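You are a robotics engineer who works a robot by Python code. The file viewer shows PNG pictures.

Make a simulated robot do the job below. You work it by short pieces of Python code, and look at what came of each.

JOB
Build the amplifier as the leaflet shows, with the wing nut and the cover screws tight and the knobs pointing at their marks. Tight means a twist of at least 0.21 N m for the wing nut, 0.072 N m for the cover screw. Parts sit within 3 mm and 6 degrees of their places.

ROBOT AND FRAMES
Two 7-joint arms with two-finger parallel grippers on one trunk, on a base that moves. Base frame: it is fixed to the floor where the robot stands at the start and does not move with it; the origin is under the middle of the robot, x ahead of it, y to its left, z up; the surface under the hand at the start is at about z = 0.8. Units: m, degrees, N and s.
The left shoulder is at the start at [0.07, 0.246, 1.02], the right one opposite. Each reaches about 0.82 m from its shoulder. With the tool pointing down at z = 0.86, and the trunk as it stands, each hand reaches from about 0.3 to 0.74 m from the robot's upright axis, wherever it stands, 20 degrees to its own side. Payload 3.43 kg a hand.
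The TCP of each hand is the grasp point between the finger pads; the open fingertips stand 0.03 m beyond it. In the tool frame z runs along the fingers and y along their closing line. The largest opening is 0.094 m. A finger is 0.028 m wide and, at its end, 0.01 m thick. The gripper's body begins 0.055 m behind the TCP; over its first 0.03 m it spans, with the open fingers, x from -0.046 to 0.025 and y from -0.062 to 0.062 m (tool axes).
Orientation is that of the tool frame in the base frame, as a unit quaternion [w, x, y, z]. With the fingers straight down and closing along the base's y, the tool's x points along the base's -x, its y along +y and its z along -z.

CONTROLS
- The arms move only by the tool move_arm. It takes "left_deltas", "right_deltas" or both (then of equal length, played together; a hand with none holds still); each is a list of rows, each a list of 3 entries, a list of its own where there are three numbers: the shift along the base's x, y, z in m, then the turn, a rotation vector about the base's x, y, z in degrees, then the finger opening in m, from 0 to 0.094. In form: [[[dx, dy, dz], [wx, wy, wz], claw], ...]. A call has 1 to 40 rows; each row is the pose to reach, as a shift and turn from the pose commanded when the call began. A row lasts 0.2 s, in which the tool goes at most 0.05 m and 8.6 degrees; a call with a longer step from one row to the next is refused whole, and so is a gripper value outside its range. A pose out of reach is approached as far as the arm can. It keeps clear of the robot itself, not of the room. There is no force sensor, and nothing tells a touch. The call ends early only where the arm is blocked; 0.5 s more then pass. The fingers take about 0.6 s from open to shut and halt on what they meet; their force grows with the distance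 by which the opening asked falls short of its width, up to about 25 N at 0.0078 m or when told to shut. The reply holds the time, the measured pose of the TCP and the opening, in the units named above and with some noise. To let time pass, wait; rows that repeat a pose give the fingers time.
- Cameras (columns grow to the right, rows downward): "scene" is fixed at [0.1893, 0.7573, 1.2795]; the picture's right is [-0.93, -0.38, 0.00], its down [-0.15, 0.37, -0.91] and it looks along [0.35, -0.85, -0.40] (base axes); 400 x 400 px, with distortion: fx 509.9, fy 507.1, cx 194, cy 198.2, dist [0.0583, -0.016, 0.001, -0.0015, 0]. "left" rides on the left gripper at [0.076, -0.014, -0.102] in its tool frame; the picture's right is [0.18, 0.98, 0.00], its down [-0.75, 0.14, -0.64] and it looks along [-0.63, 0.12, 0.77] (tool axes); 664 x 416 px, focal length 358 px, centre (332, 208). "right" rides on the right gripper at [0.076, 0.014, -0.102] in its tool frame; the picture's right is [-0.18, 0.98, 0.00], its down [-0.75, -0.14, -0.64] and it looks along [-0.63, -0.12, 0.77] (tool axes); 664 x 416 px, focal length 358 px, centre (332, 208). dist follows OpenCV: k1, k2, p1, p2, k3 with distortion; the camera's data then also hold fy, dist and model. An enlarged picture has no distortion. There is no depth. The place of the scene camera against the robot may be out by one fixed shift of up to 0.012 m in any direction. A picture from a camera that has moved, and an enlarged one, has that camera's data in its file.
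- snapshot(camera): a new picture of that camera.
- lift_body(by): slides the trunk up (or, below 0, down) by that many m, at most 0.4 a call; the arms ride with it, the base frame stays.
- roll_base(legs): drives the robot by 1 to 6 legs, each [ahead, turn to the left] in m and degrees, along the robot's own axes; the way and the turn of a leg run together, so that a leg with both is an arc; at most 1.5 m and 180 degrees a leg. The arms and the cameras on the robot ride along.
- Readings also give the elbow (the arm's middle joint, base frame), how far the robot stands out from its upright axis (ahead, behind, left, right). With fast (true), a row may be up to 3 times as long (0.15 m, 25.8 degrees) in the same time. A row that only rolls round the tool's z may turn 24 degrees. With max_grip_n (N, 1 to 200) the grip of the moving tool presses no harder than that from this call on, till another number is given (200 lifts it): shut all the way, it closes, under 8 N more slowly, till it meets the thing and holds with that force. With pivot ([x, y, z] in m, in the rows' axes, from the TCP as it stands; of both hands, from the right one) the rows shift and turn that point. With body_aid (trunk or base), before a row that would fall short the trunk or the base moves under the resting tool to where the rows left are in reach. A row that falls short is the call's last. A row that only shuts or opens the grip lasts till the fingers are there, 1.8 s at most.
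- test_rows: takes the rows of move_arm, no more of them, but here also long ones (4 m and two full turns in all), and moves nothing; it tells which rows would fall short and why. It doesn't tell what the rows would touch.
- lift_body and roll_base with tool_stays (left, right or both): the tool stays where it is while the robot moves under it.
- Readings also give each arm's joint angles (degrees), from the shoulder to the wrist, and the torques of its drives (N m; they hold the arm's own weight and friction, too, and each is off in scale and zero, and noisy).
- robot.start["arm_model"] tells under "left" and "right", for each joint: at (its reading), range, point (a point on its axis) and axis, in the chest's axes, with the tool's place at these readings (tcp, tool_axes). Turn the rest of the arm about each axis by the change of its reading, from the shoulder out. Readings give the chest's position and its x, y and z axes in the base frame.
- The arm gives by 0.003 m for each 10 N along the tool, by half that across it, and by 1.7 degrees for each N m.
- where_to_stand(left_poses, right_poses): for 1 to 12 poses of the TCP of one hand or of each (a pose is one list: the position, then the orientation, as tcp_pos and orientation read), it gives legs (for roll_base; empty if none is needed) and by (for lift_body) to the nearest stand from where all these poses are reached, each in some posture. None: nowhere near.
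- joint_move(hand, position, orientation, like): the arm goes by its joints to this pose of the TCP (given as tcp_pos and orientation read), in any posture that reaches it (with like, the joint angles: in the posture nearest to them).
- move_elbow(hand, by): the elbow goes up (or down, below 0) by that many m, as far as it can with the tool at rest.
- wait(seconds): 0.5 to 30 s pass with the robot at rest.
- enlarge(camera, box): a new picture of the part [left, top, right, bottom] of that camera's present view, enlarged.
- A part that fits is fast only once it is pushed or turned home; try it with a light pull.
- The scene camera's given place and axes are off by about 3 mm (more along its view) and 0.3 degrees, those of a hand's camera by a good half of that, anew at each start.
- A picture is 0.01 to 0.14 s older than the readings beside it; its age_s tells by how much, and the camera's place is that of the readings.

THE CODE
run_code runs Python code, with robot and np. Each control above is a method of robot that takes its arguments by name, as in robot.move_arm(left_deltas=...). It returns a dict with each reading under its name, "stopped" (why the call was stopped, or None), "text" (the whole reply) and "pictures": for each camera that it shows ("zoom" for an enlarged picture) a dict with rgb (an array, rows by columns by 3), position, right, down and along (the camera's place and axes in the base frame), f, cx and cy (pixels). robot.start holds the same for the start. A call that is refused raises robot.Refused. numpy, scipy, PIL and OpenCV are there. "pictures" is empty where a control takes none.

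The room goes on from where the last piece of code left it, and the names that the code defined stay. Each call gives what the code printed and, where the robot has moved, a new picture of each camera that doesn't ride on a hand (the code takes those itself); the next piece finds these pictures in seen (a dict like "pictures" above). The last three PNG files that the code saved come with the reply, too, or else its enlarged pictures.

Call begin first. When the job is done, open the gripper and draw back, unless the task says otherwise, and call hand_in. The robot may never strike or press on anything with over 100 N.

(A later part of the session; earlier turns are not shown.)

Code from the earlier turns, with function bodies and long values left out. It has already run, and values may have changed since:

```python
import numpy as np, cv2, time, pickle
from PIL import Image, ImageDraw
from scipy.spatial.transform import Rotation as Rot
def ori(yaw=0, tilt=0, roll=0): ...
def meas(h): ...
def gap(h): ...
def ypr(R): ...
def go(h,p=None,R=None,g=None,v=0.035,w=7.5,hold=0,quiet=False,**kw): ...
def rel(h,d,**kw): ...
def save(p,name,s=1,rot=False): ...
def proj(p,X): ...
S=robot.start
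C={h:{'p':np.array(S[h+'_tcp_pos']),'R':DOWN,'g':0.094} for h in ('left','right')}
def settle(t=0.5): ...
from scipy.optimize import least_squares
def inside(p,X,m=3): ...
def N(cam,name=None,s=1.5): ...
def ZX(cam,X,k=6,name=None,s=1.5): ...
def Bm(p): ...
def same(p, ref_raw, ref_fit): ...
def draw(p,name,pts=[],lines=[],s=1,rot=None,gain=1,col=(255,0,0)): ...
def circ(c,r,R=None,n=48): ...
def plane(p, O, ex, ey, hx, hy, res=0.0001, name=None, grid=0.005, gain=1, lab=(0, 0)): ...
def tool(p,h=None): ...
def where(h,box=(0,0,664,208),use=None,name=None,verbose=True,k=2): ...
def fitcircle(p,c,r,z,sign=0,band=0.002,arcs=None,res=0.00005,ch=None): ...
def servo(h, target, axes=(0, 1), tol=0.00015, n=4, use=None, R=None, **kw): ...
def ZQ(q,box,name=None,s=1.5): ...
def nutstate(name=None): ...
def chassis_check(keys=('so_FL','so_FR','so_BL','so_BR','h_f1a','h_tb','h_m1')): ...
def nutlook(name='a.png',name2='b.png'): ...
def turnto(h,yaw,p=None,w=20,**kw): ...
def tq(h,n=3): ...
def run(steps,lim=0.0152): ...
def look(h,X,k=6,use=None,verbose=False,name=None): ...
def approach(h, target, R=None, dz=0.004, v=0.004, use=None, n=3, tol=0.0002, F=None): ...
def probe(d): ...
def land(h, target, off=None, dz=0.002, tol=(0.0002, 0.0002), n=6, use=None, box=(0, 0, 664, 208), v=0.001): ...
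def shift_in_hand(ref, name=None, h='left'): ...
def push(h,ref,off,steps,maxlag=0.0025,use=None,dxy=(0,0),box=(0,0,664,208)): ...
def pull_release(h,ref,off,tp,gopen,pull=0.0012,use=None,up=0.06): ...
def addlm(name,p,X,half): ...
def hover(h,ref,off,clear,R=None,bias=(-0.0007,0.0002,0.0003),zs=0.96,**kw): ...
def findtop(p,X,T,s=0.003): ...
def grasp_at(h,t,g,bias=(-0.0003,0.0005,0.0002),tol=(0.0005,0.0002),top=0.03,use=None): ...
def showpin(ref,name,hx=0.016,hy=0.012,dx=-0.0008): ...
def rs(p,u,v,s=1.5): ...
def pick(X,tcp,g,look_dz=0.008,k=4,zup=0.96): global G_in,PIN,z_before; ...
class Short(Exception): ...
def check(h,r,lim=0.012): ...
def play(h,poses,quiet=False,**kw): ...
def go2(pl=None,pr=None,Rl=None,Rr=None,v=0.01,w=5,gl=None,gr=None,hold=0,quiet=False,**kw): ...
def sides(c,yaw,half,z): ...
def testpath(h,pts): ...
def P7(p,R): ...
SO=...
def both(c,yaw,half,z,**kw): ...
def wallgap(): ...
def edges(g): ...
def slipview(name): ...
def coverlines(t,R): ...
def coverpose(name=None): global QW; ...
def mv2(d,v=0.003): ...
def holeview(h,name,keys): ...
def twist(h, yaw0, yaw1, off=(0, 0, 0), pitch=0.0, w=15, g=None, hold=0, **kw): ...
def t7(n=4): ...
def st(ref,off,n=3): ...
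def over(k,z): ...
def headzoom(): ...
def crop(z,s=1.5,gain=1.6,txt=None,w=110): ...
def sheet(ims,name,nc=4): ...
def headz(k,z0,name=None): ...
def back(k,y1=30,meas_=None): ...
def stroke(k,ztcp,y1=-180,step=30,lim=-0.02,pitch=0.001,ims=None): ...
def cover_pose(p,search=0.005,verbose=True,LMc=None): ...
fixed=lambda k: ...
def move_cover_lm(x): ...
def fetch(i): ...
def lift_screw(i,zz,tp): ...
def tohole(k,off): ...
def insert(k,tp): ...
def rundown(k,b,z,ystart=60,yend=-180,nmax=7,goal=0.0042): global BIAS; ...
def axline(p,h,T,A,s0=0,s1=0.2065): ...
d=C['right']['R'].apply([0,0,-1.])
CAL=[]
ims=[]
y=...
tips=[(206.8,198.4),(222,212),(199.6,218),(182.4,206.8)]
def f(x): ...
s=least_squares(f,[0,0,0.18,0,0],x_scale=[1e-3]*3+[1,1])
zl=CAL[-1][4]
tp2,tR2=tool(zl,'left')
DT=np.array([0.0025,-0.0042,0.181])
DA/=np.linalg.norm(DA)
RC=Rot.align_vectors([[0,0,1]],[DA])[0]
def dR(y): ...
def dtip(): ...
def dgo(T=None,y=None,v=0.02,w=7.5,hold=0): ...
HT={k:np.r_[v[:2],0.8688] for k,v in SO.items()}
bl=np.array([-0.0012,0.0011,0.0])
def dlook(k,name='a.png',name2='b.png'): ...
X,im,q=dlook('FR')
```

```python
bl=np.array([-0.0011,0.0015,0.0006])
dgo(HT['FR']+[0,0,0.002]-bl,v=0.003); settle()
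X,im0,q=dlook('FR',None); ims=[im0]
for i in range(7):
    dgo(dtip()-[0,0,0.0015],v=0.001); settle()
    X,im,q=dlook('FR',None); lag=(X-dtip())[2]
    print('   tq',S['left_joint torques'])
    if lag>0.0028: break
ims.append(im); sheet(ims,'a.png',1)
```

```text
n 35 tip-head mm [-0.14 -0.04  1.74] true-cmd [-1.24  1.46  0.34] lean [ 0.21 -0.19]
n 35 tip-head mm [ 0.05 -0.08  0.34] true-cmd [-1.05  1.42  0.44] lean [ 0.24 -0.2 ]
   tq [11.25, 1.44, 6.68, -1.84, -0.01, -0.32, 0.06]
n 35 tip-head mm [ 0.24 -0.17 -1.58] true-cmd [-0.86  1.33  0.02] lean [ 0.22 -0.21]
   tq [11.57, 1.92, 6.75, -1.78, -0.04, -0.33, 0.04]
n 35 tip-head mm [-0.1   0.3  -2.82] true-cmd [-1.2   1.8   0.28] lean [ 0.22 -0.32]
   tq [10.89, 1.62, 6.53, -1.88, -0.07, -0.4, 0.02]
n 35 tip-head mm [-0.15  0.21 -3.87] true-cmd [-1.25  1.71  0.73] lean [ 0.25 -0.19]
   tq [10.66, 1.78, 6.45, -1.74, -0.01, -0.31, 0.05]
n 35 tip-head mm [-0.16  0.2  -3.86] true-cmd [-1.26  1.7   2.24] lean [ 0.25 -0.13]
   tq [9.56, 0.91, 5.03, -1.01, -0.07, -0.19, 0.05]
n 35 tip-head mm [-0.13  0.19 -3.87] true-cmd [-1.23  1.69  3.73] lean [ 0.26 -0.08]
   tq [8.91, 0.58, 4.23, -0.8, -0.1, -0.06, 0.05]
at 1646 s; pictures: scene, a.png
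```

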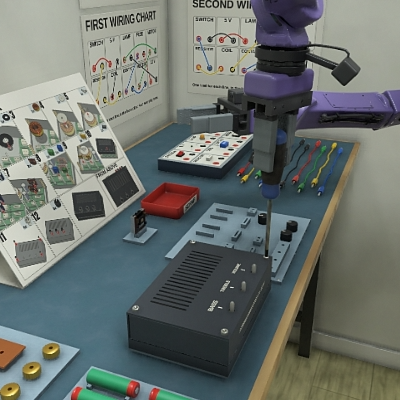

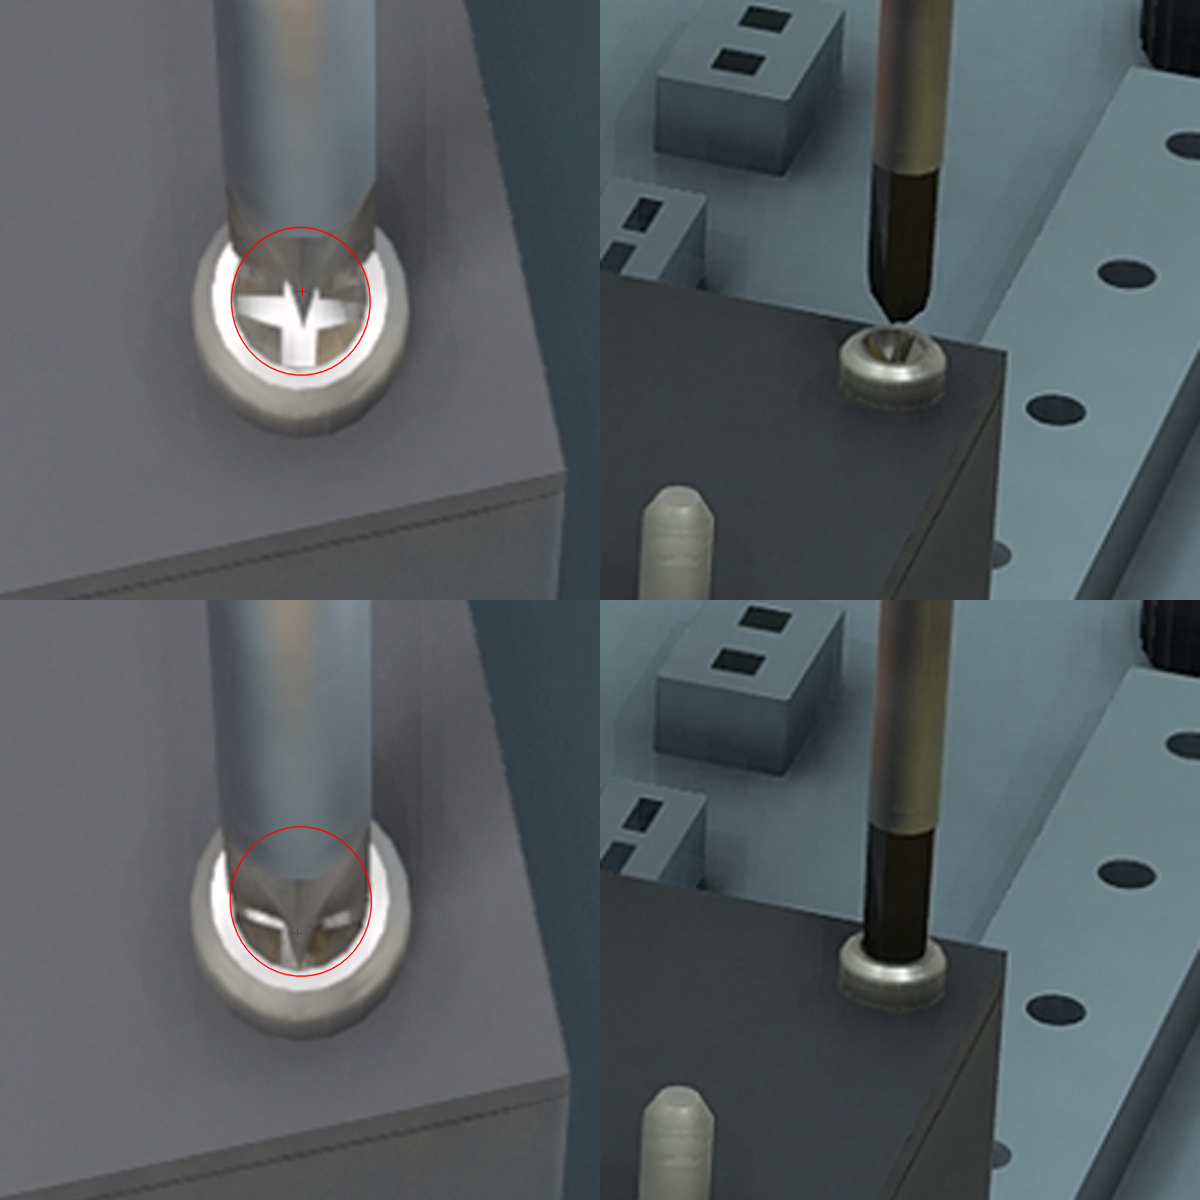

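```python
def t7v(n):
    v=[S['left_joint torques'][6]]
    for j in range(n-1): settle(); v.append(S['left_joint torques'][6])
    return np.array(v)
base=t7v(12).mean(); print('base %.3f'%base)
def tighten(k,base,step=3,nmax=15,goal=0.115,n=5):
    log=[]
    for i in range(nmax):
        dgo(None,C['left']['yaw']-step); v=t7v(n); T=base-v.mean()
        log.append((C['left']['yaw'],T))
        print('yaw %.0f meas %.1f twist %.3f first %.2f gap %.4f z %.4f'%(C['left']['yaw'],ypr(meas('left')[1]*RC.inv())[0],T,base-v[0],gap('left'),S['left_tcp_pos'][2]))
        if T>goal: break
    return log
log=tighten('FR',base)
X,im,q=dlook('FR')
```

```text
base 0.038
yaw -24 meas -23.9 twist -0.010 first 0.03 gap 0.0307 z 1.0445
yaw -27 meas -26.8 twist 0.010 first 0.03 gap 0.0307 z 1.0462
yaw -30 meas -29.9 twist 0.018 first 0.06 gap 0.0307 z 1.0461
yaw -33 meas -33.0 twist 0.020 first 0.07 gap 0.0307 z 1.0467
yaw -36 meas -36.0 twist 0.014 first 0.06 gap 0.0306 z 1.0477
yaw -39 meas -38.8 twist 0.024 first 0.06 gap 0.0306 z 1.0477
yaw -42 meas -41.9 twist 0.010 first 0.07 gap 0.0306 z 1.0477
yaw -45 meas -45.0 twist 0.018 first 0.06 gap 0.0306 z 1.0458
yaw -48 meas -48.1 twist 0.022 first 0.08 gap 0.0306 z 1.0461
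yaw -51 meas -50.9 twist 0.026 first 0.06 gap 0.0306 z 1.0457
yaw -54 meas -53.9 twist 0.028 first 0.08 gap 0.0306 z 1.0457
yaw -57 meas -56.9 twist 0.026 first 0.10 gap 0.0306 z 1.0460
yaw -60 meas -59.9 twist 0.040 first 0.08 gap 0.0306 z 1.0462
yaw -63 meas -62.8 twist 0.036 first 0.08 gap 0.0306 z 1.0462
yaw -66 meas -65.8 twist 0.054 first 0.11 gap 0.0306 z 1.0463
n 8 tip-head mm [ 0.32  0.37 -3.79] true-cmd [-0.78  1.87  3.81] lean [0.26 0.03]
at 1693 s; pictures: scene, a.png
```

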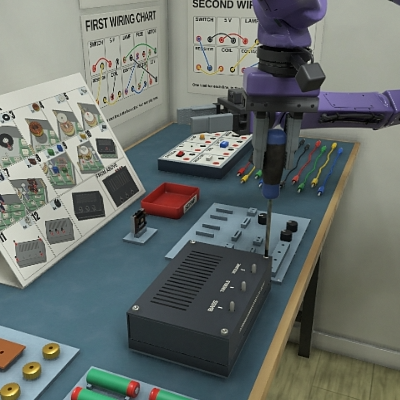

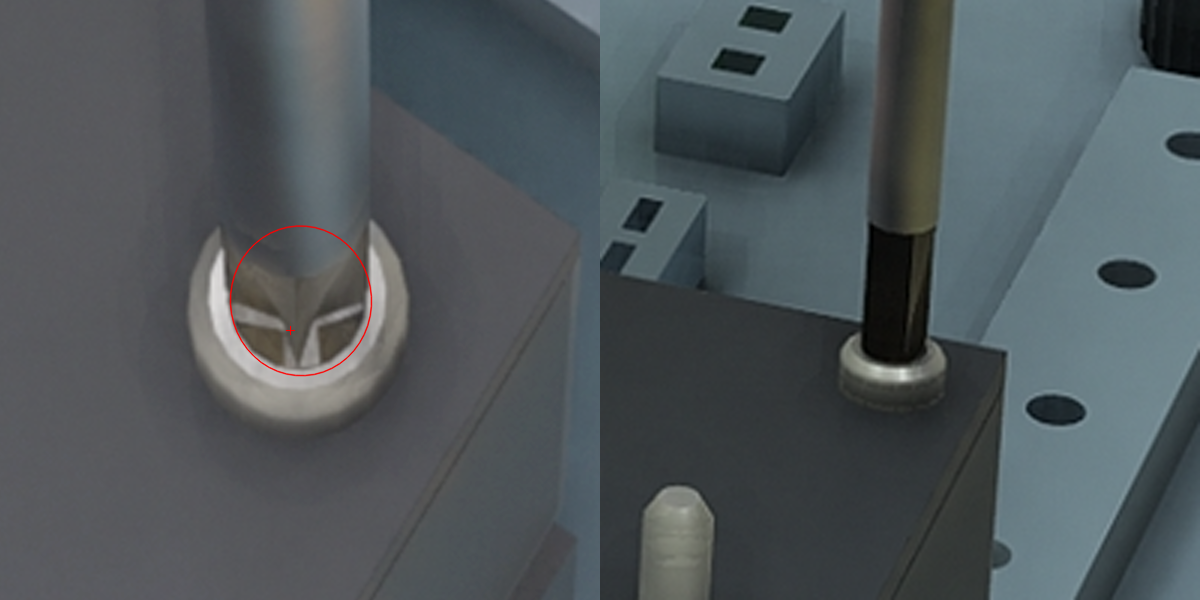

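```python
log=tighten('FR',base,step=3,nmax=14,goal=0.115)
X,im,q=dlook('FR')
```

```text
yaw -69 meas -69.0 twist 0.034 first 0.06 gap 0.0306 z 1.0463
yaw -72 meas -71.9 twist 0.052 first 0.09 gap 0.0306 z 1.0452
yaw -75 meas -74.8 twist 0.038 first 0.10 gap 0.0306 z 1.0463
yaw -78 meas -77.8 twist 0.042 first 0.11 gap 0.0306 z 1.0463
yaw -81 meas -81.0 twist 0.050 first 0.16 gap 0.0306 z 1.0466
yaw -84 meas -83.8 twist 0.064 first 0.13 gap 0.0306 z 1.0460
yaw -87 meas -86.9 twist 0.060 first 0.10 gap 0.0306 z 1.0465
yaw -90 meas -90.0 twist 0.064 first 0.14 gap 0.0306 z 1.0465
yaw -93 meas -92.9 twist 0.072 first 0.15 gap 0.0306 z 1.0465
yaw -96 meas -96.0 twist 0.066 first 0.16 gap 0.0306 z 1.0455
yaw -99 meas -99.1 twist 0.064 first 0.16 gap 0.0306 z 1.0455
yaw -102 meas -101.7 twist 0.062 first 0.15 gap 0.0306 z 1.0455
yaw -105 meas -105.1 twist 0.064 first 0.10 gap 0.0306 z 1.0462
yaw -108 meas -108.0 twist 0.072 first 0.10 gap 0.0306 z 1.0464
n 6 tip-head mm [ 0.57 -0.59 -3.92] true-cmd [-0.53  0.91  3.68] lean [0.46 0.14]
at 1733 s; pictures: scene, a.png
```

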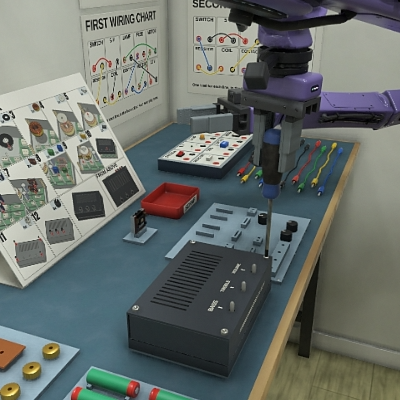

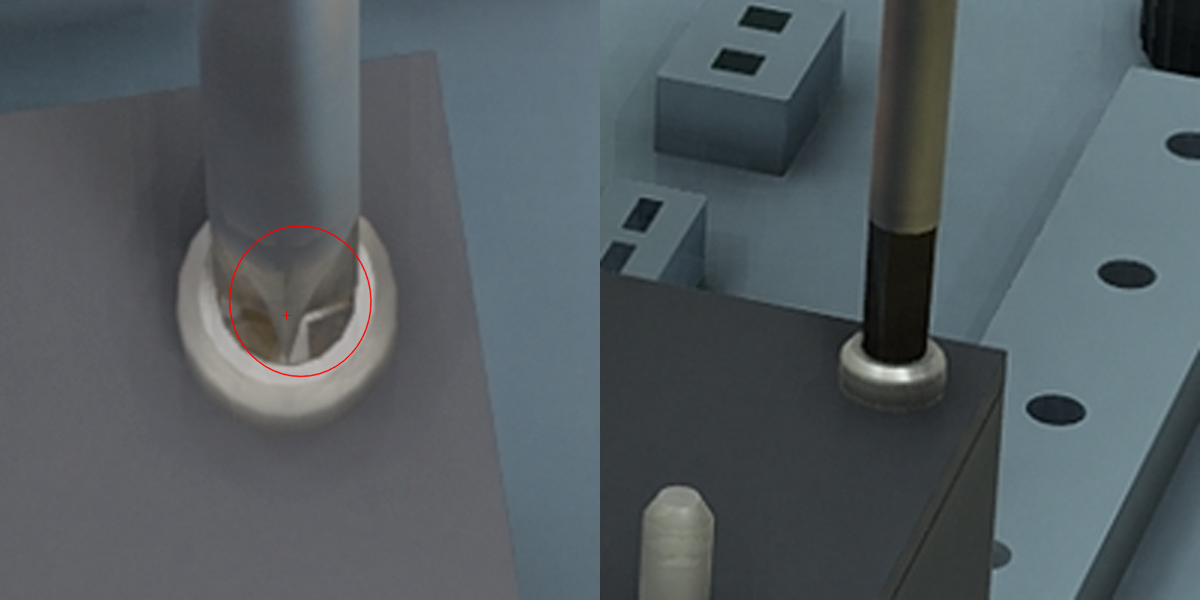

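```python
log=tighten('FR',base,step=3,nmax=12,goal=0.11)
X,im,q=dlook('FR')
```

```text
yaw -111 meas -110.8 twist 0.082 first 0.16 gap 0.0306 z 1.0467
yaw -114 meas -113.9 twist 0.090 first 0.18 gap 0.0306 z 1.0458
yaw -117 meas -116.7 twist 0.106 first 0.24 gap 0.0306 z 1.0455
yaw -120 meas -119.9 twist 0.092 first 0.19 gap 0.0302 z 1.0454
yaw -123 meas -122.8 twist 0.066 first 0.21 gap 0.0302 z 1.0454
yaw -126 meas -125.9 twist 0.130 first 0.22 gap 0.0302 z 1.0457
n 7 tip-head mm [ 0.44 -0.9  -3.7 ] true-cmd [-0.66  0.6   3.9 ] lean [0.05 0.15]
at 1749 s; pictures: scene, a.png
```

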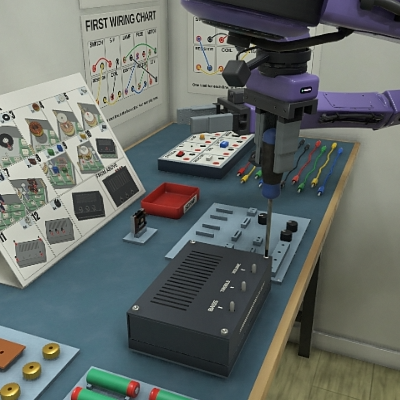

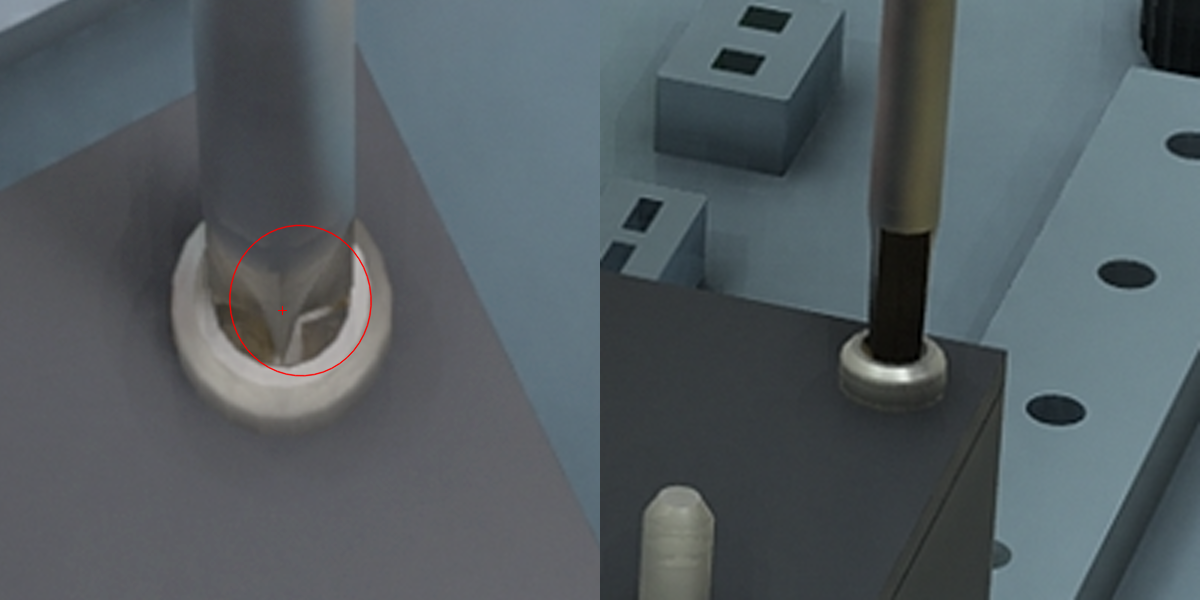

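```python
def dout():
    dgo(dtip()+[0,0,0.003],C['left']['yaw']+1,v=0.003)
    dgo(dtip()+[0,0,0.012],v=0.004)
dout(); settle()
X,im1,q=dlook('FR',None)
dgo(dtip()+[0,0,0.025]); dgo(None,-15)
bl=np.array([-0.0013,0.0012,-0.0008])
dgo(HT['BL']+[0,0,0.04]-bl,v=0.03); dgo(HT['BL']+[0,0,0.012]-bl,v=0.008); settle()
X,im2,q=dlook('BL',None); sheet([im1,im2],'a.png',1); print(gap('left'),S['left_joint angles'])
```

```text
n 7 tip-head mm [0.34 0.36 7.53] true-cmd [-0.76  1.86  0.13] lean [0.16 0.14]
n 9 tip-head mm [-1.37  0.64 11.53] true-cmd [-2.67  1.84 -1.27] lean [-0.12 -0.11]
0.0304 [130.9, 57.6, 48.4, 110.3, -45.5, -94.1, 56.2]
at 1760 s; pictures: scene, a.png
```

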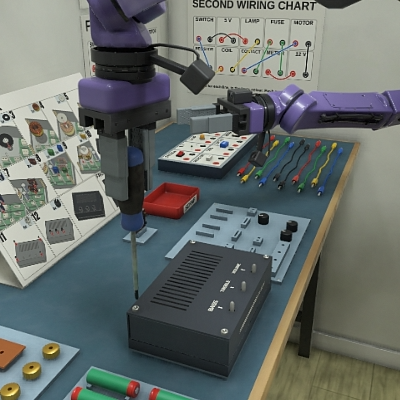

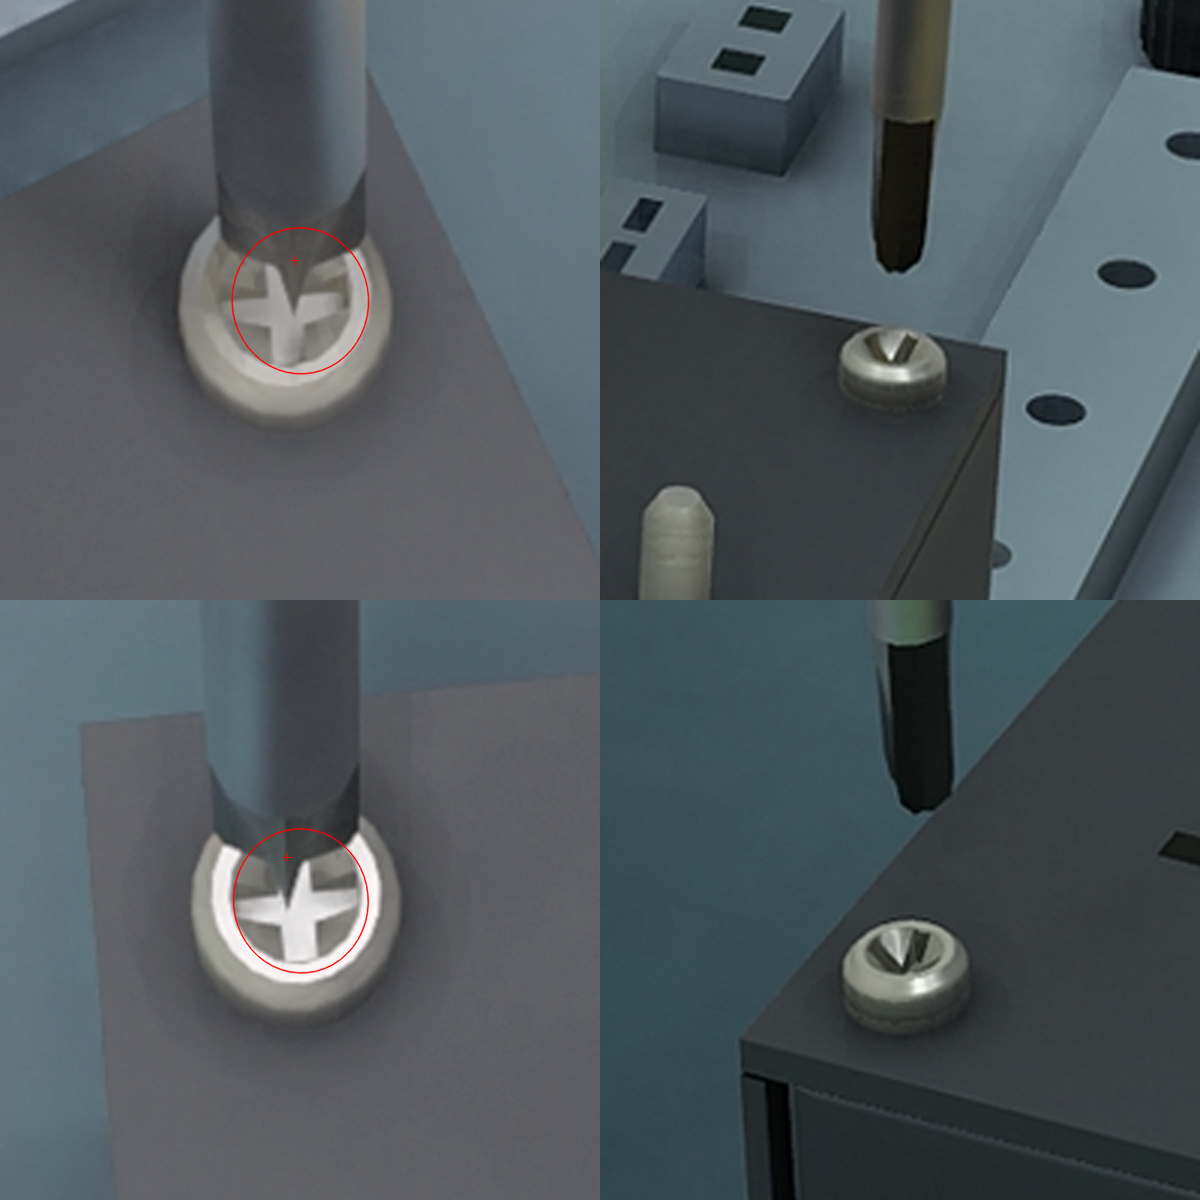

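```python
def engage(k,X):
    bl=X-dtip()
    for i in range(4):
        dgo(HT[k]+[0,0,0.004]-bl,v=0.004); dgo(HT[k]+[0,0,0.0015]-bl,v=0.0013); settle()
        X,im0,q=dlook(k,None); e=X-HT[k]
        if np.abs(e[:2]).max()<0.0005: break
        bl=0.4*bl+0.6*(X-dtip())
    b0=(X-dtip())[2]
    for i in range(7):
        dgo(dtip()-[0,0,0.0015],v=0.001); settle()
        X,im,q=dlook(k,None); lag=(X-dtip())[2]-b0
        if lag>0.0026: break
    return (X-HT[k])[2],[im0,im]
def tighten2(k,base,ymin=-195):
    log=[]; T=0; F=0
    while C['left']['yaw']>ymin:
        step=8 if (T<0.035 and F<0.10) else 3
        dgo(None,C['left']['yaw']-step,w=4); v=t7v(3 if step==8 else 5); T=base-v.mean(); F=base-v[0]
        log.append((C['left']['yaw'],round(float(T),3),round(float(F),2)))
        if len(log)>1 and (T>0.125 or (T>0.095 and log[-2][1]>0.08)): print(log); return True
    print(log); return False
dep,ims=engage('BL',X); sheet(ims,'a.png',1); print('depth',dep)
if dep<-0.003:
    base=t7v(10).mean(); print('base',base)
    ok=tighten2('BL',base); print(ok,gap('left'),S['left_joint angles'])
    X,im,q=dlook('BL','b.png')
```

```text
n 10 tip-head mm [0.42 0.06 1.8 ] true-cmd [-2.25  1.89 -0.97] lean [-0.03 -0.14]
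n 9 tip-head mm [-0.4  -0.34  0.27] true-cmd [-3.06  1.49 -1.01] lean [-0.08 -0.12]
n 10 tip-head mm [-0.11 -0.09 -1.56] true-cmd [-2.77  1.75 -1.33] lean [ 0.07 -0.18]
n 9 tip-head mm [ 0.2  -0.04 -2.96] true-cmd [-2.47  1.8  -1.23] lean [-0.1 -0.1]
n 9 tip-head mm [ 0.67  0.12 -3.65] true-cmd [-2.    1.96 -0.42] lean [0.13 0.05]
n 9 tip-head mm [ 0.86  0.18 -4.86] true-cmd [-1.81  2.02 -0.13] lean [0.19 0.01]
n 10 tip-head mm [ 0.84  0.18 -4.96] true-cmd [-1.83  2.02  1.27] lean [0.36 0.1 ]
n 10 tip-head mm [ 0.81  0.18 -4.93] true-cmd [-1.86  2.01  2.8 ] lean [0.28 0.14]
depth -0.004928698702392875
base 0.043
[(-23, 0.01, 0.05), (-31, 0.01, 0.03), (-39, 0.033, 0.04), (-47, 0.02, 0.03), (-55, 0.02, 0.03), (-63, 0.026, 0.05), (-71, 0.023, 0.03), (-79, -0.017, 0.04), (-87, 0.03, 0.04), (-95, 0.013, 0.04), (-103, 0.023, 0.05), (-111, 0.016, 0.04), (-119, 0.023, 0.03), (-127, 0.03, 0.03), (-135, 0.06, 0.08), (-138, 0.019, 0.08), (-146, 0.07, 0.1), (-149, 0.047, 0.1), (-152, 0.033, 0.07), (-160, 0.08, 0.16), (-163, 0.057, 0.06), (-166, 0.061, 0.13), (-169, 0.057, 0.13), (-172, 0.063, 0.05), (-175, 0.061, 0.13), (-178, 0.089, 0.15), (-181, 0.095, 0.18), (-184, 0.069, 0.14), (-187, 0.083, 0.18), (-190, 0.067, 0.19), (-193, 0.125, 0.18), (-196, 0.079, 0.18)]
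False 0.0303 [108.2, 64.5, 72.6, 109.6, -49.0, -103.8, -120.0]
n 23 tip-head mm [ 0.47 -0.95 -4.35] true-cmd [-2.2   0.89  3.37] lean [ 0.3  -0.41]
at 1850 s; pictures: scene, a.png, b.png
```

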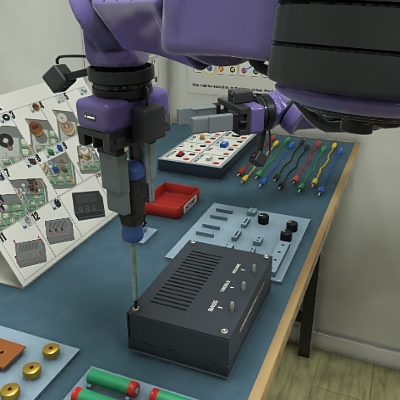

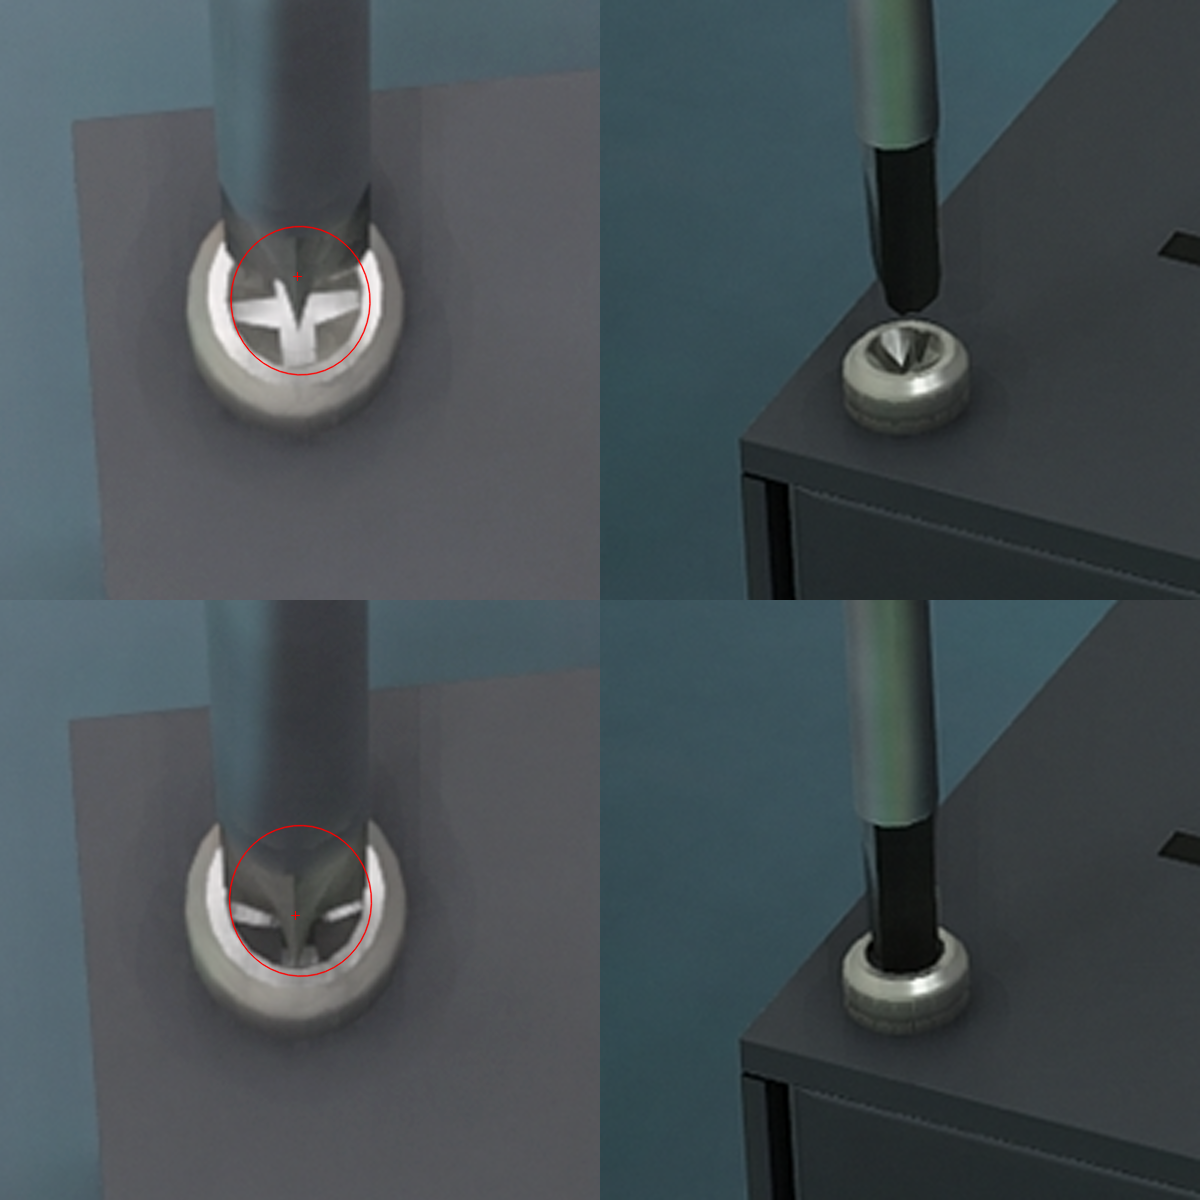

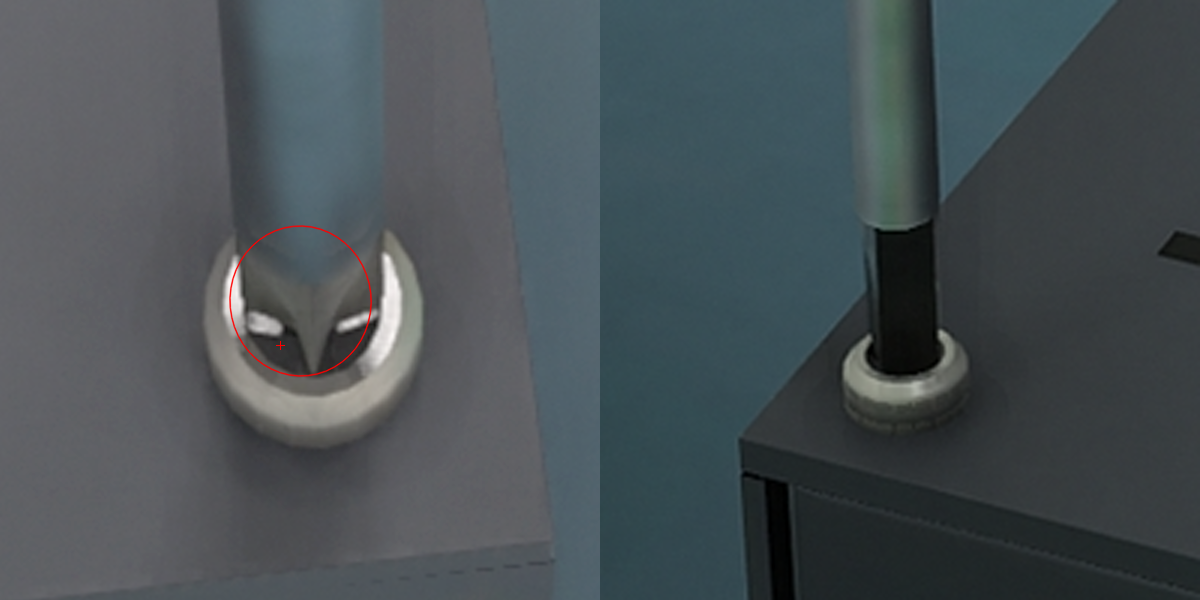

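```python
for i in range(3):
    dgo(None,C['left']['yaw']-3,w=4); v=t7v(6); print(C['left']['yaw'],round(base-v.mean(),3),np.round(base-v,2))
    if base-v[0]>0.22 and base-v.mean()>0.095: break
dout(); settle()
X,im1,q=dlook('BL',None)
dgo(dtip()+[0,0,0.025]); dgo(None,-110); dgo(None,-24)
bl=np.array([-0.002,0.0012,-0.0008])
dgo(HT['FL']+[0,0,0.04]-bl,v=0.03); dgo(HT['FL']+[0,0,0.014]-bl,v=0.008); settle()
X,im2,q=dlook('FL',None); sheet([im1,im2],'a.png',1); print(gap('left'),S['left_joint angles'])
```

```text
-199 0.113 [0.2  0.14 0.13 0.08 0.06 0.05]
-202 0.09 [0.19 0.12 0.05 0.04 0.04 0.08]
-205 0.14 [0.23 0.14 0.13 0.14 0.11 0.07]
n 22 tip-head mm [ 0.08 -0.37  8.22] true-cmd [-2.59  1.46  0.95] lean [ 0.08 -0.07]
n 27 tip-head mm [-1.1   0.82 13.82] true-cmd [-3.1   2.02 -0.98] lean [ 0.18 -0.24]
0.0303 [148.2, 79.3, 38.6, 137.4, -46.9, -106.4, 62.8]
at 1873 s; pictures: scene, a.png
```

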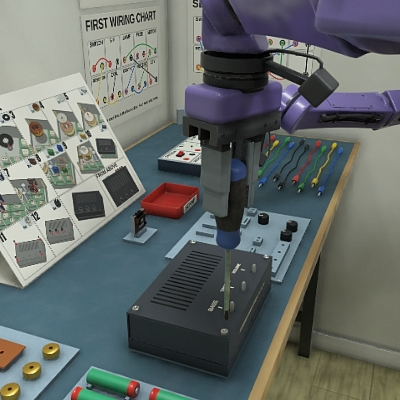

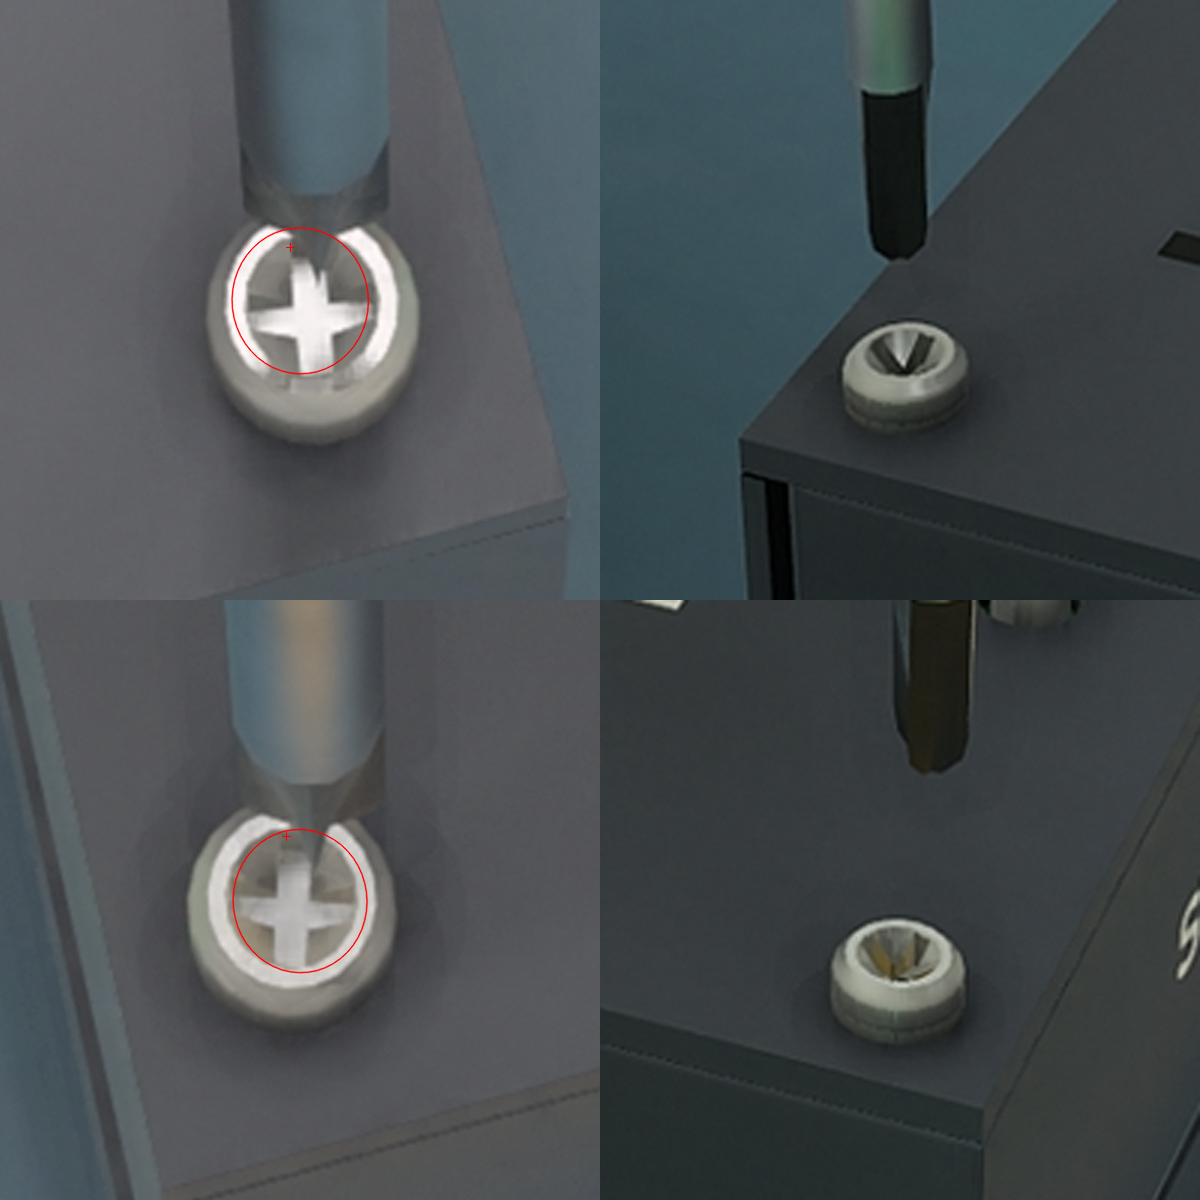

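```python
DT=DT+np.array([0,-0.0011,-0.0005])
HT['FL']=HT['FL']+[0,0.0002,0]
X,im2,q=dlook('FL',None)
def tighten2(k,base,ymin=-200):
    log=[]; T=0; F=0
    while C['left']['yaw']>ymin:
        step=8 if (T<0.04 and F<0.11) else 3
        dgo(None,C['left']['yaw']-step,w=4); v=t7v(3); T=base-v.mean(); F=base-v[0]
        log.append((C['left']['yaw'],round(float(T),3),round(float(F),2)))
        if len(log)>1 and (T>0.18 or (T>0.135 and log[-2][1]>0.12)): print(log); return True
    print(log); return False
dep,ims=engage('FL',X); sheet(ims,'a.png',1); print('depth',dep)
if dep<-0.003:
    base=t7v(10).mean(); print('base',base)
    ok=tighten2('FL',base); print(ok,gap('left'),S['left_joint angles'])
    X,im,q=dlook('FL','b.png')
```

```text
n 27 tip-head mm [-1.56 -0.4  14.28] true-cmd [-3.1   2.02 -0.99] lean [ 0.19 -0.24]
n 26 tip-head mm [0.35 0.21 2.44] true-cmd [-2.75  2.23 -0.05] lean [ 0.23 -0.21]
n 26 tip-head mm [0.2  0.23 0.63] true-cmd [-2.9   2.25 -0.37] lean [ 0.25 -0.21]
n 26 tip-head mm [ 0.36  0.32 -0.8 ] true-cmd [-2.75  2.33 -0.29] lean [ 0.22 -0.22]
n 26 tip-head mm [ 0.51  0.14 -2.32] true-cmd [-2.59  2.15 -0.31] lean [ 0.15 -0.24]
n 26 tip-head mm [-0.07  0.24 -3.88] true-cmd [-3.17  2.25 -0.37] lean [ 0.01 -0.24]
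n 26 tip-head mm [-0.07  0.24 -3.92] true-cmd [-3.17  2.26  1.09] lean [ 0.1  -0.18]
n 25 tip-head mm [ 0.04  0.16 -4.16] true-cmd [-3.06  2.18  2.35] lean [ 0.2  -0.15]
n 25 tip-head mm [ 0.19  0.05 -4.34] true-cmd [-2.91  2.06  3.67] lean [ 0.31 -0.05]
depth -0.004342081693165856
base 0.049
[(-32, 0.009, 0.05), (-40, 0.026, 0.04), (-48, 0.012, 0.05), (-56, 0.009, 0.05), (-64, 0.019, 0.03), (-72, 0.032, 0.04), (-80, 0.009, 0.05), (-88, 0.009, 0.05), (-96, 0.046, 0.09), (-99, 0.036, 0.06), (-107, 0.036, 0.05), (-115, 0.016, 0.05), (-123, 0.039, 0.1), (-131, 0.059, 0.09), (-134, 0.016, 0.02), (-142, 0.056, 0.1), (-145, 0.066, 0.12), (-148, 0.046, 0.1), (-151, 0.066, 0.11), (-154, 0.069, 0.11), (-157, 0.076, 0.12), (-160, 0.066, 0.11), (-163, 0.049, 0.11), (-166, 0.096, 0.11), (-169, 0.102, 0.15), (-172, 0.089, 0.15), (-175, 0.072, 0.13), (-178, 0.076, 0.12), (-181, 0.109, 0.14), (-184, 0.109, 0.15), (-187, 0.119, 0.17), (-190, 0.129, 0.19), (-193, 0.149, 0.18)]
True 0.0303 [133.2, 82.7, 49.9, 136.6, -49.7, -105.8, -107.6]
n 3 tip-head mm [ 1.01 -1.4  -3.92] true-cmd [-2.09  0.62  4.08] lean [ 0.35 -0.18]
at 1948 s; pictures: scene, a.png, b.png
```

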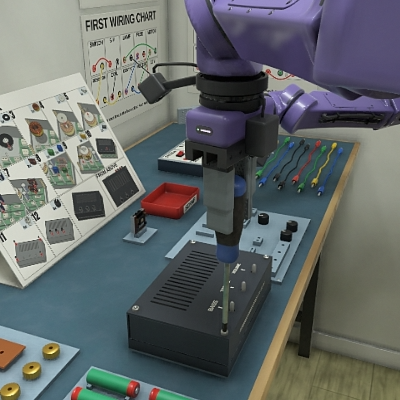

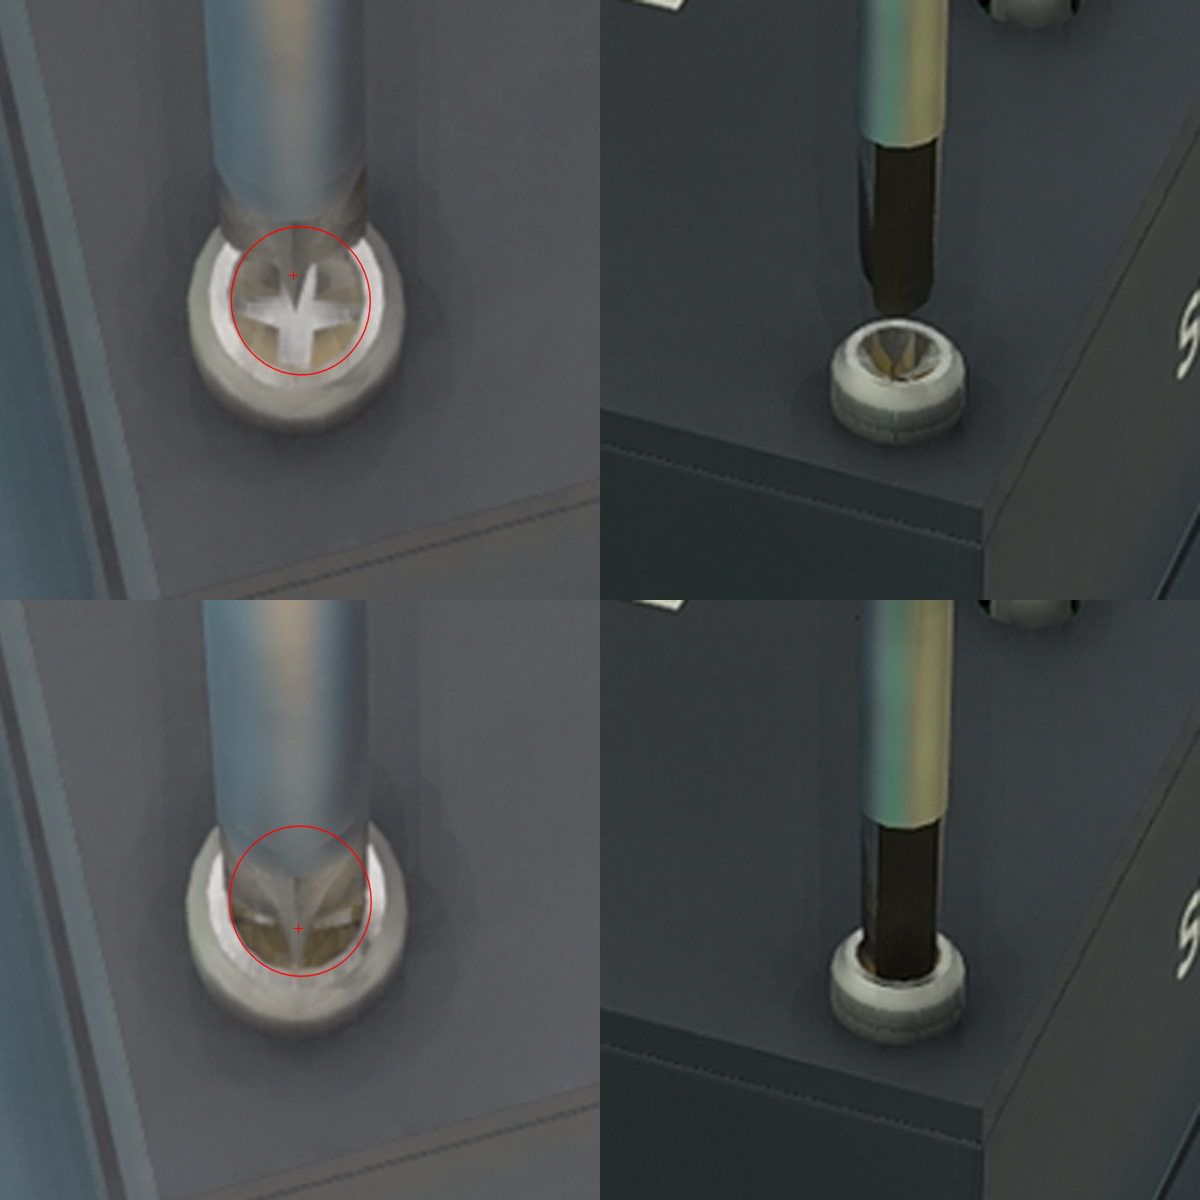

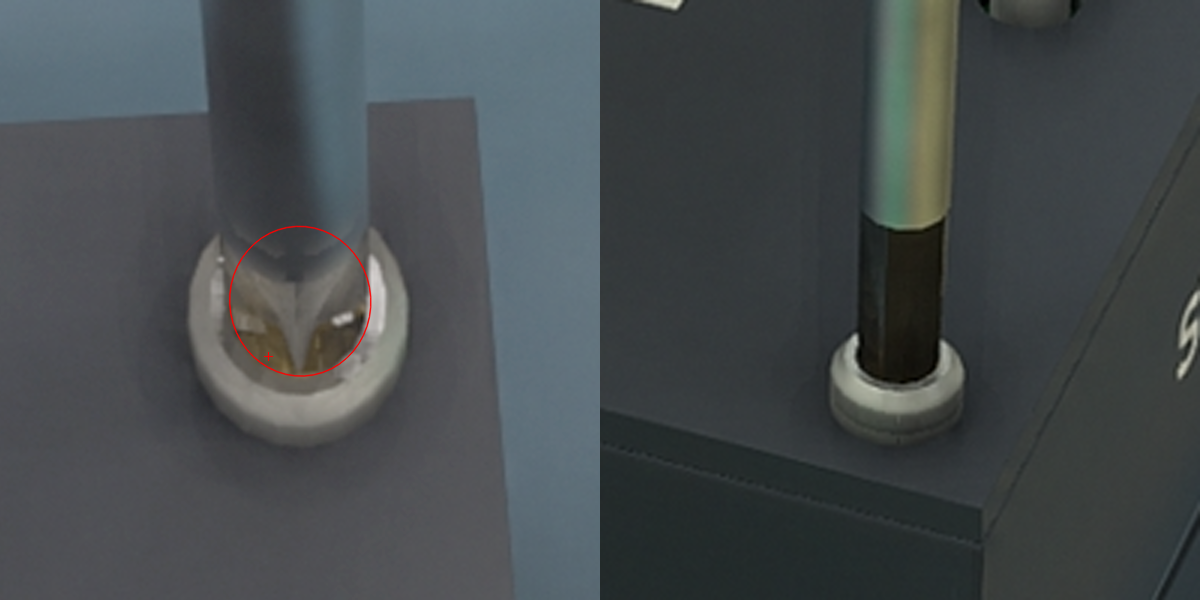

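```python
for i in range(2):
    dgo(None,C['left']['yaw']-3,w=4); v=t7v(4); print(C['left']['yaw'],round(base-v.mean(),3),np.round(base-v,2))
    if base-v[0]>0.21: break
dout(); settle()
X,im1,q=dlook('FL',None)
dgo(dtip()+[0,0,0.025]); dgo(None,-110); dgo(None,-22)
bl=np.array([-0.002,0.0017,-0.0005])
dgo(HT['BR']+[0,0,0.04]-bl,v=0.03); dgo(HT['BR']+[0,0,0.014]-bl,v=0.008); settle()
X,im2,q=dlook('BR',None); sheet([im1,im2],'a.png',1); print(gap('left'),S['left_joint angles'])
```

```text
-196 0.119 [0.2  0.12 0.08 0.08]
-199 0.112 [0.18 0.15 0.06 0.06]
n 2 tip-head mm [ 0.22 -0.22  7.26] true-cmd [-2.88  1.79  0.27] lean [-0.01  0.06]
n 6 tip-head mm [-0.82  1.58 14.78] true-cmd [-2.82  3.28  0.28] lean [ 0.18 -0.24]
0.0303 [126.6, 26.0, 55.0, 103.2, -38.1, -82.1, 62.9]
at 1965 s; pictures: scene, a.png
```

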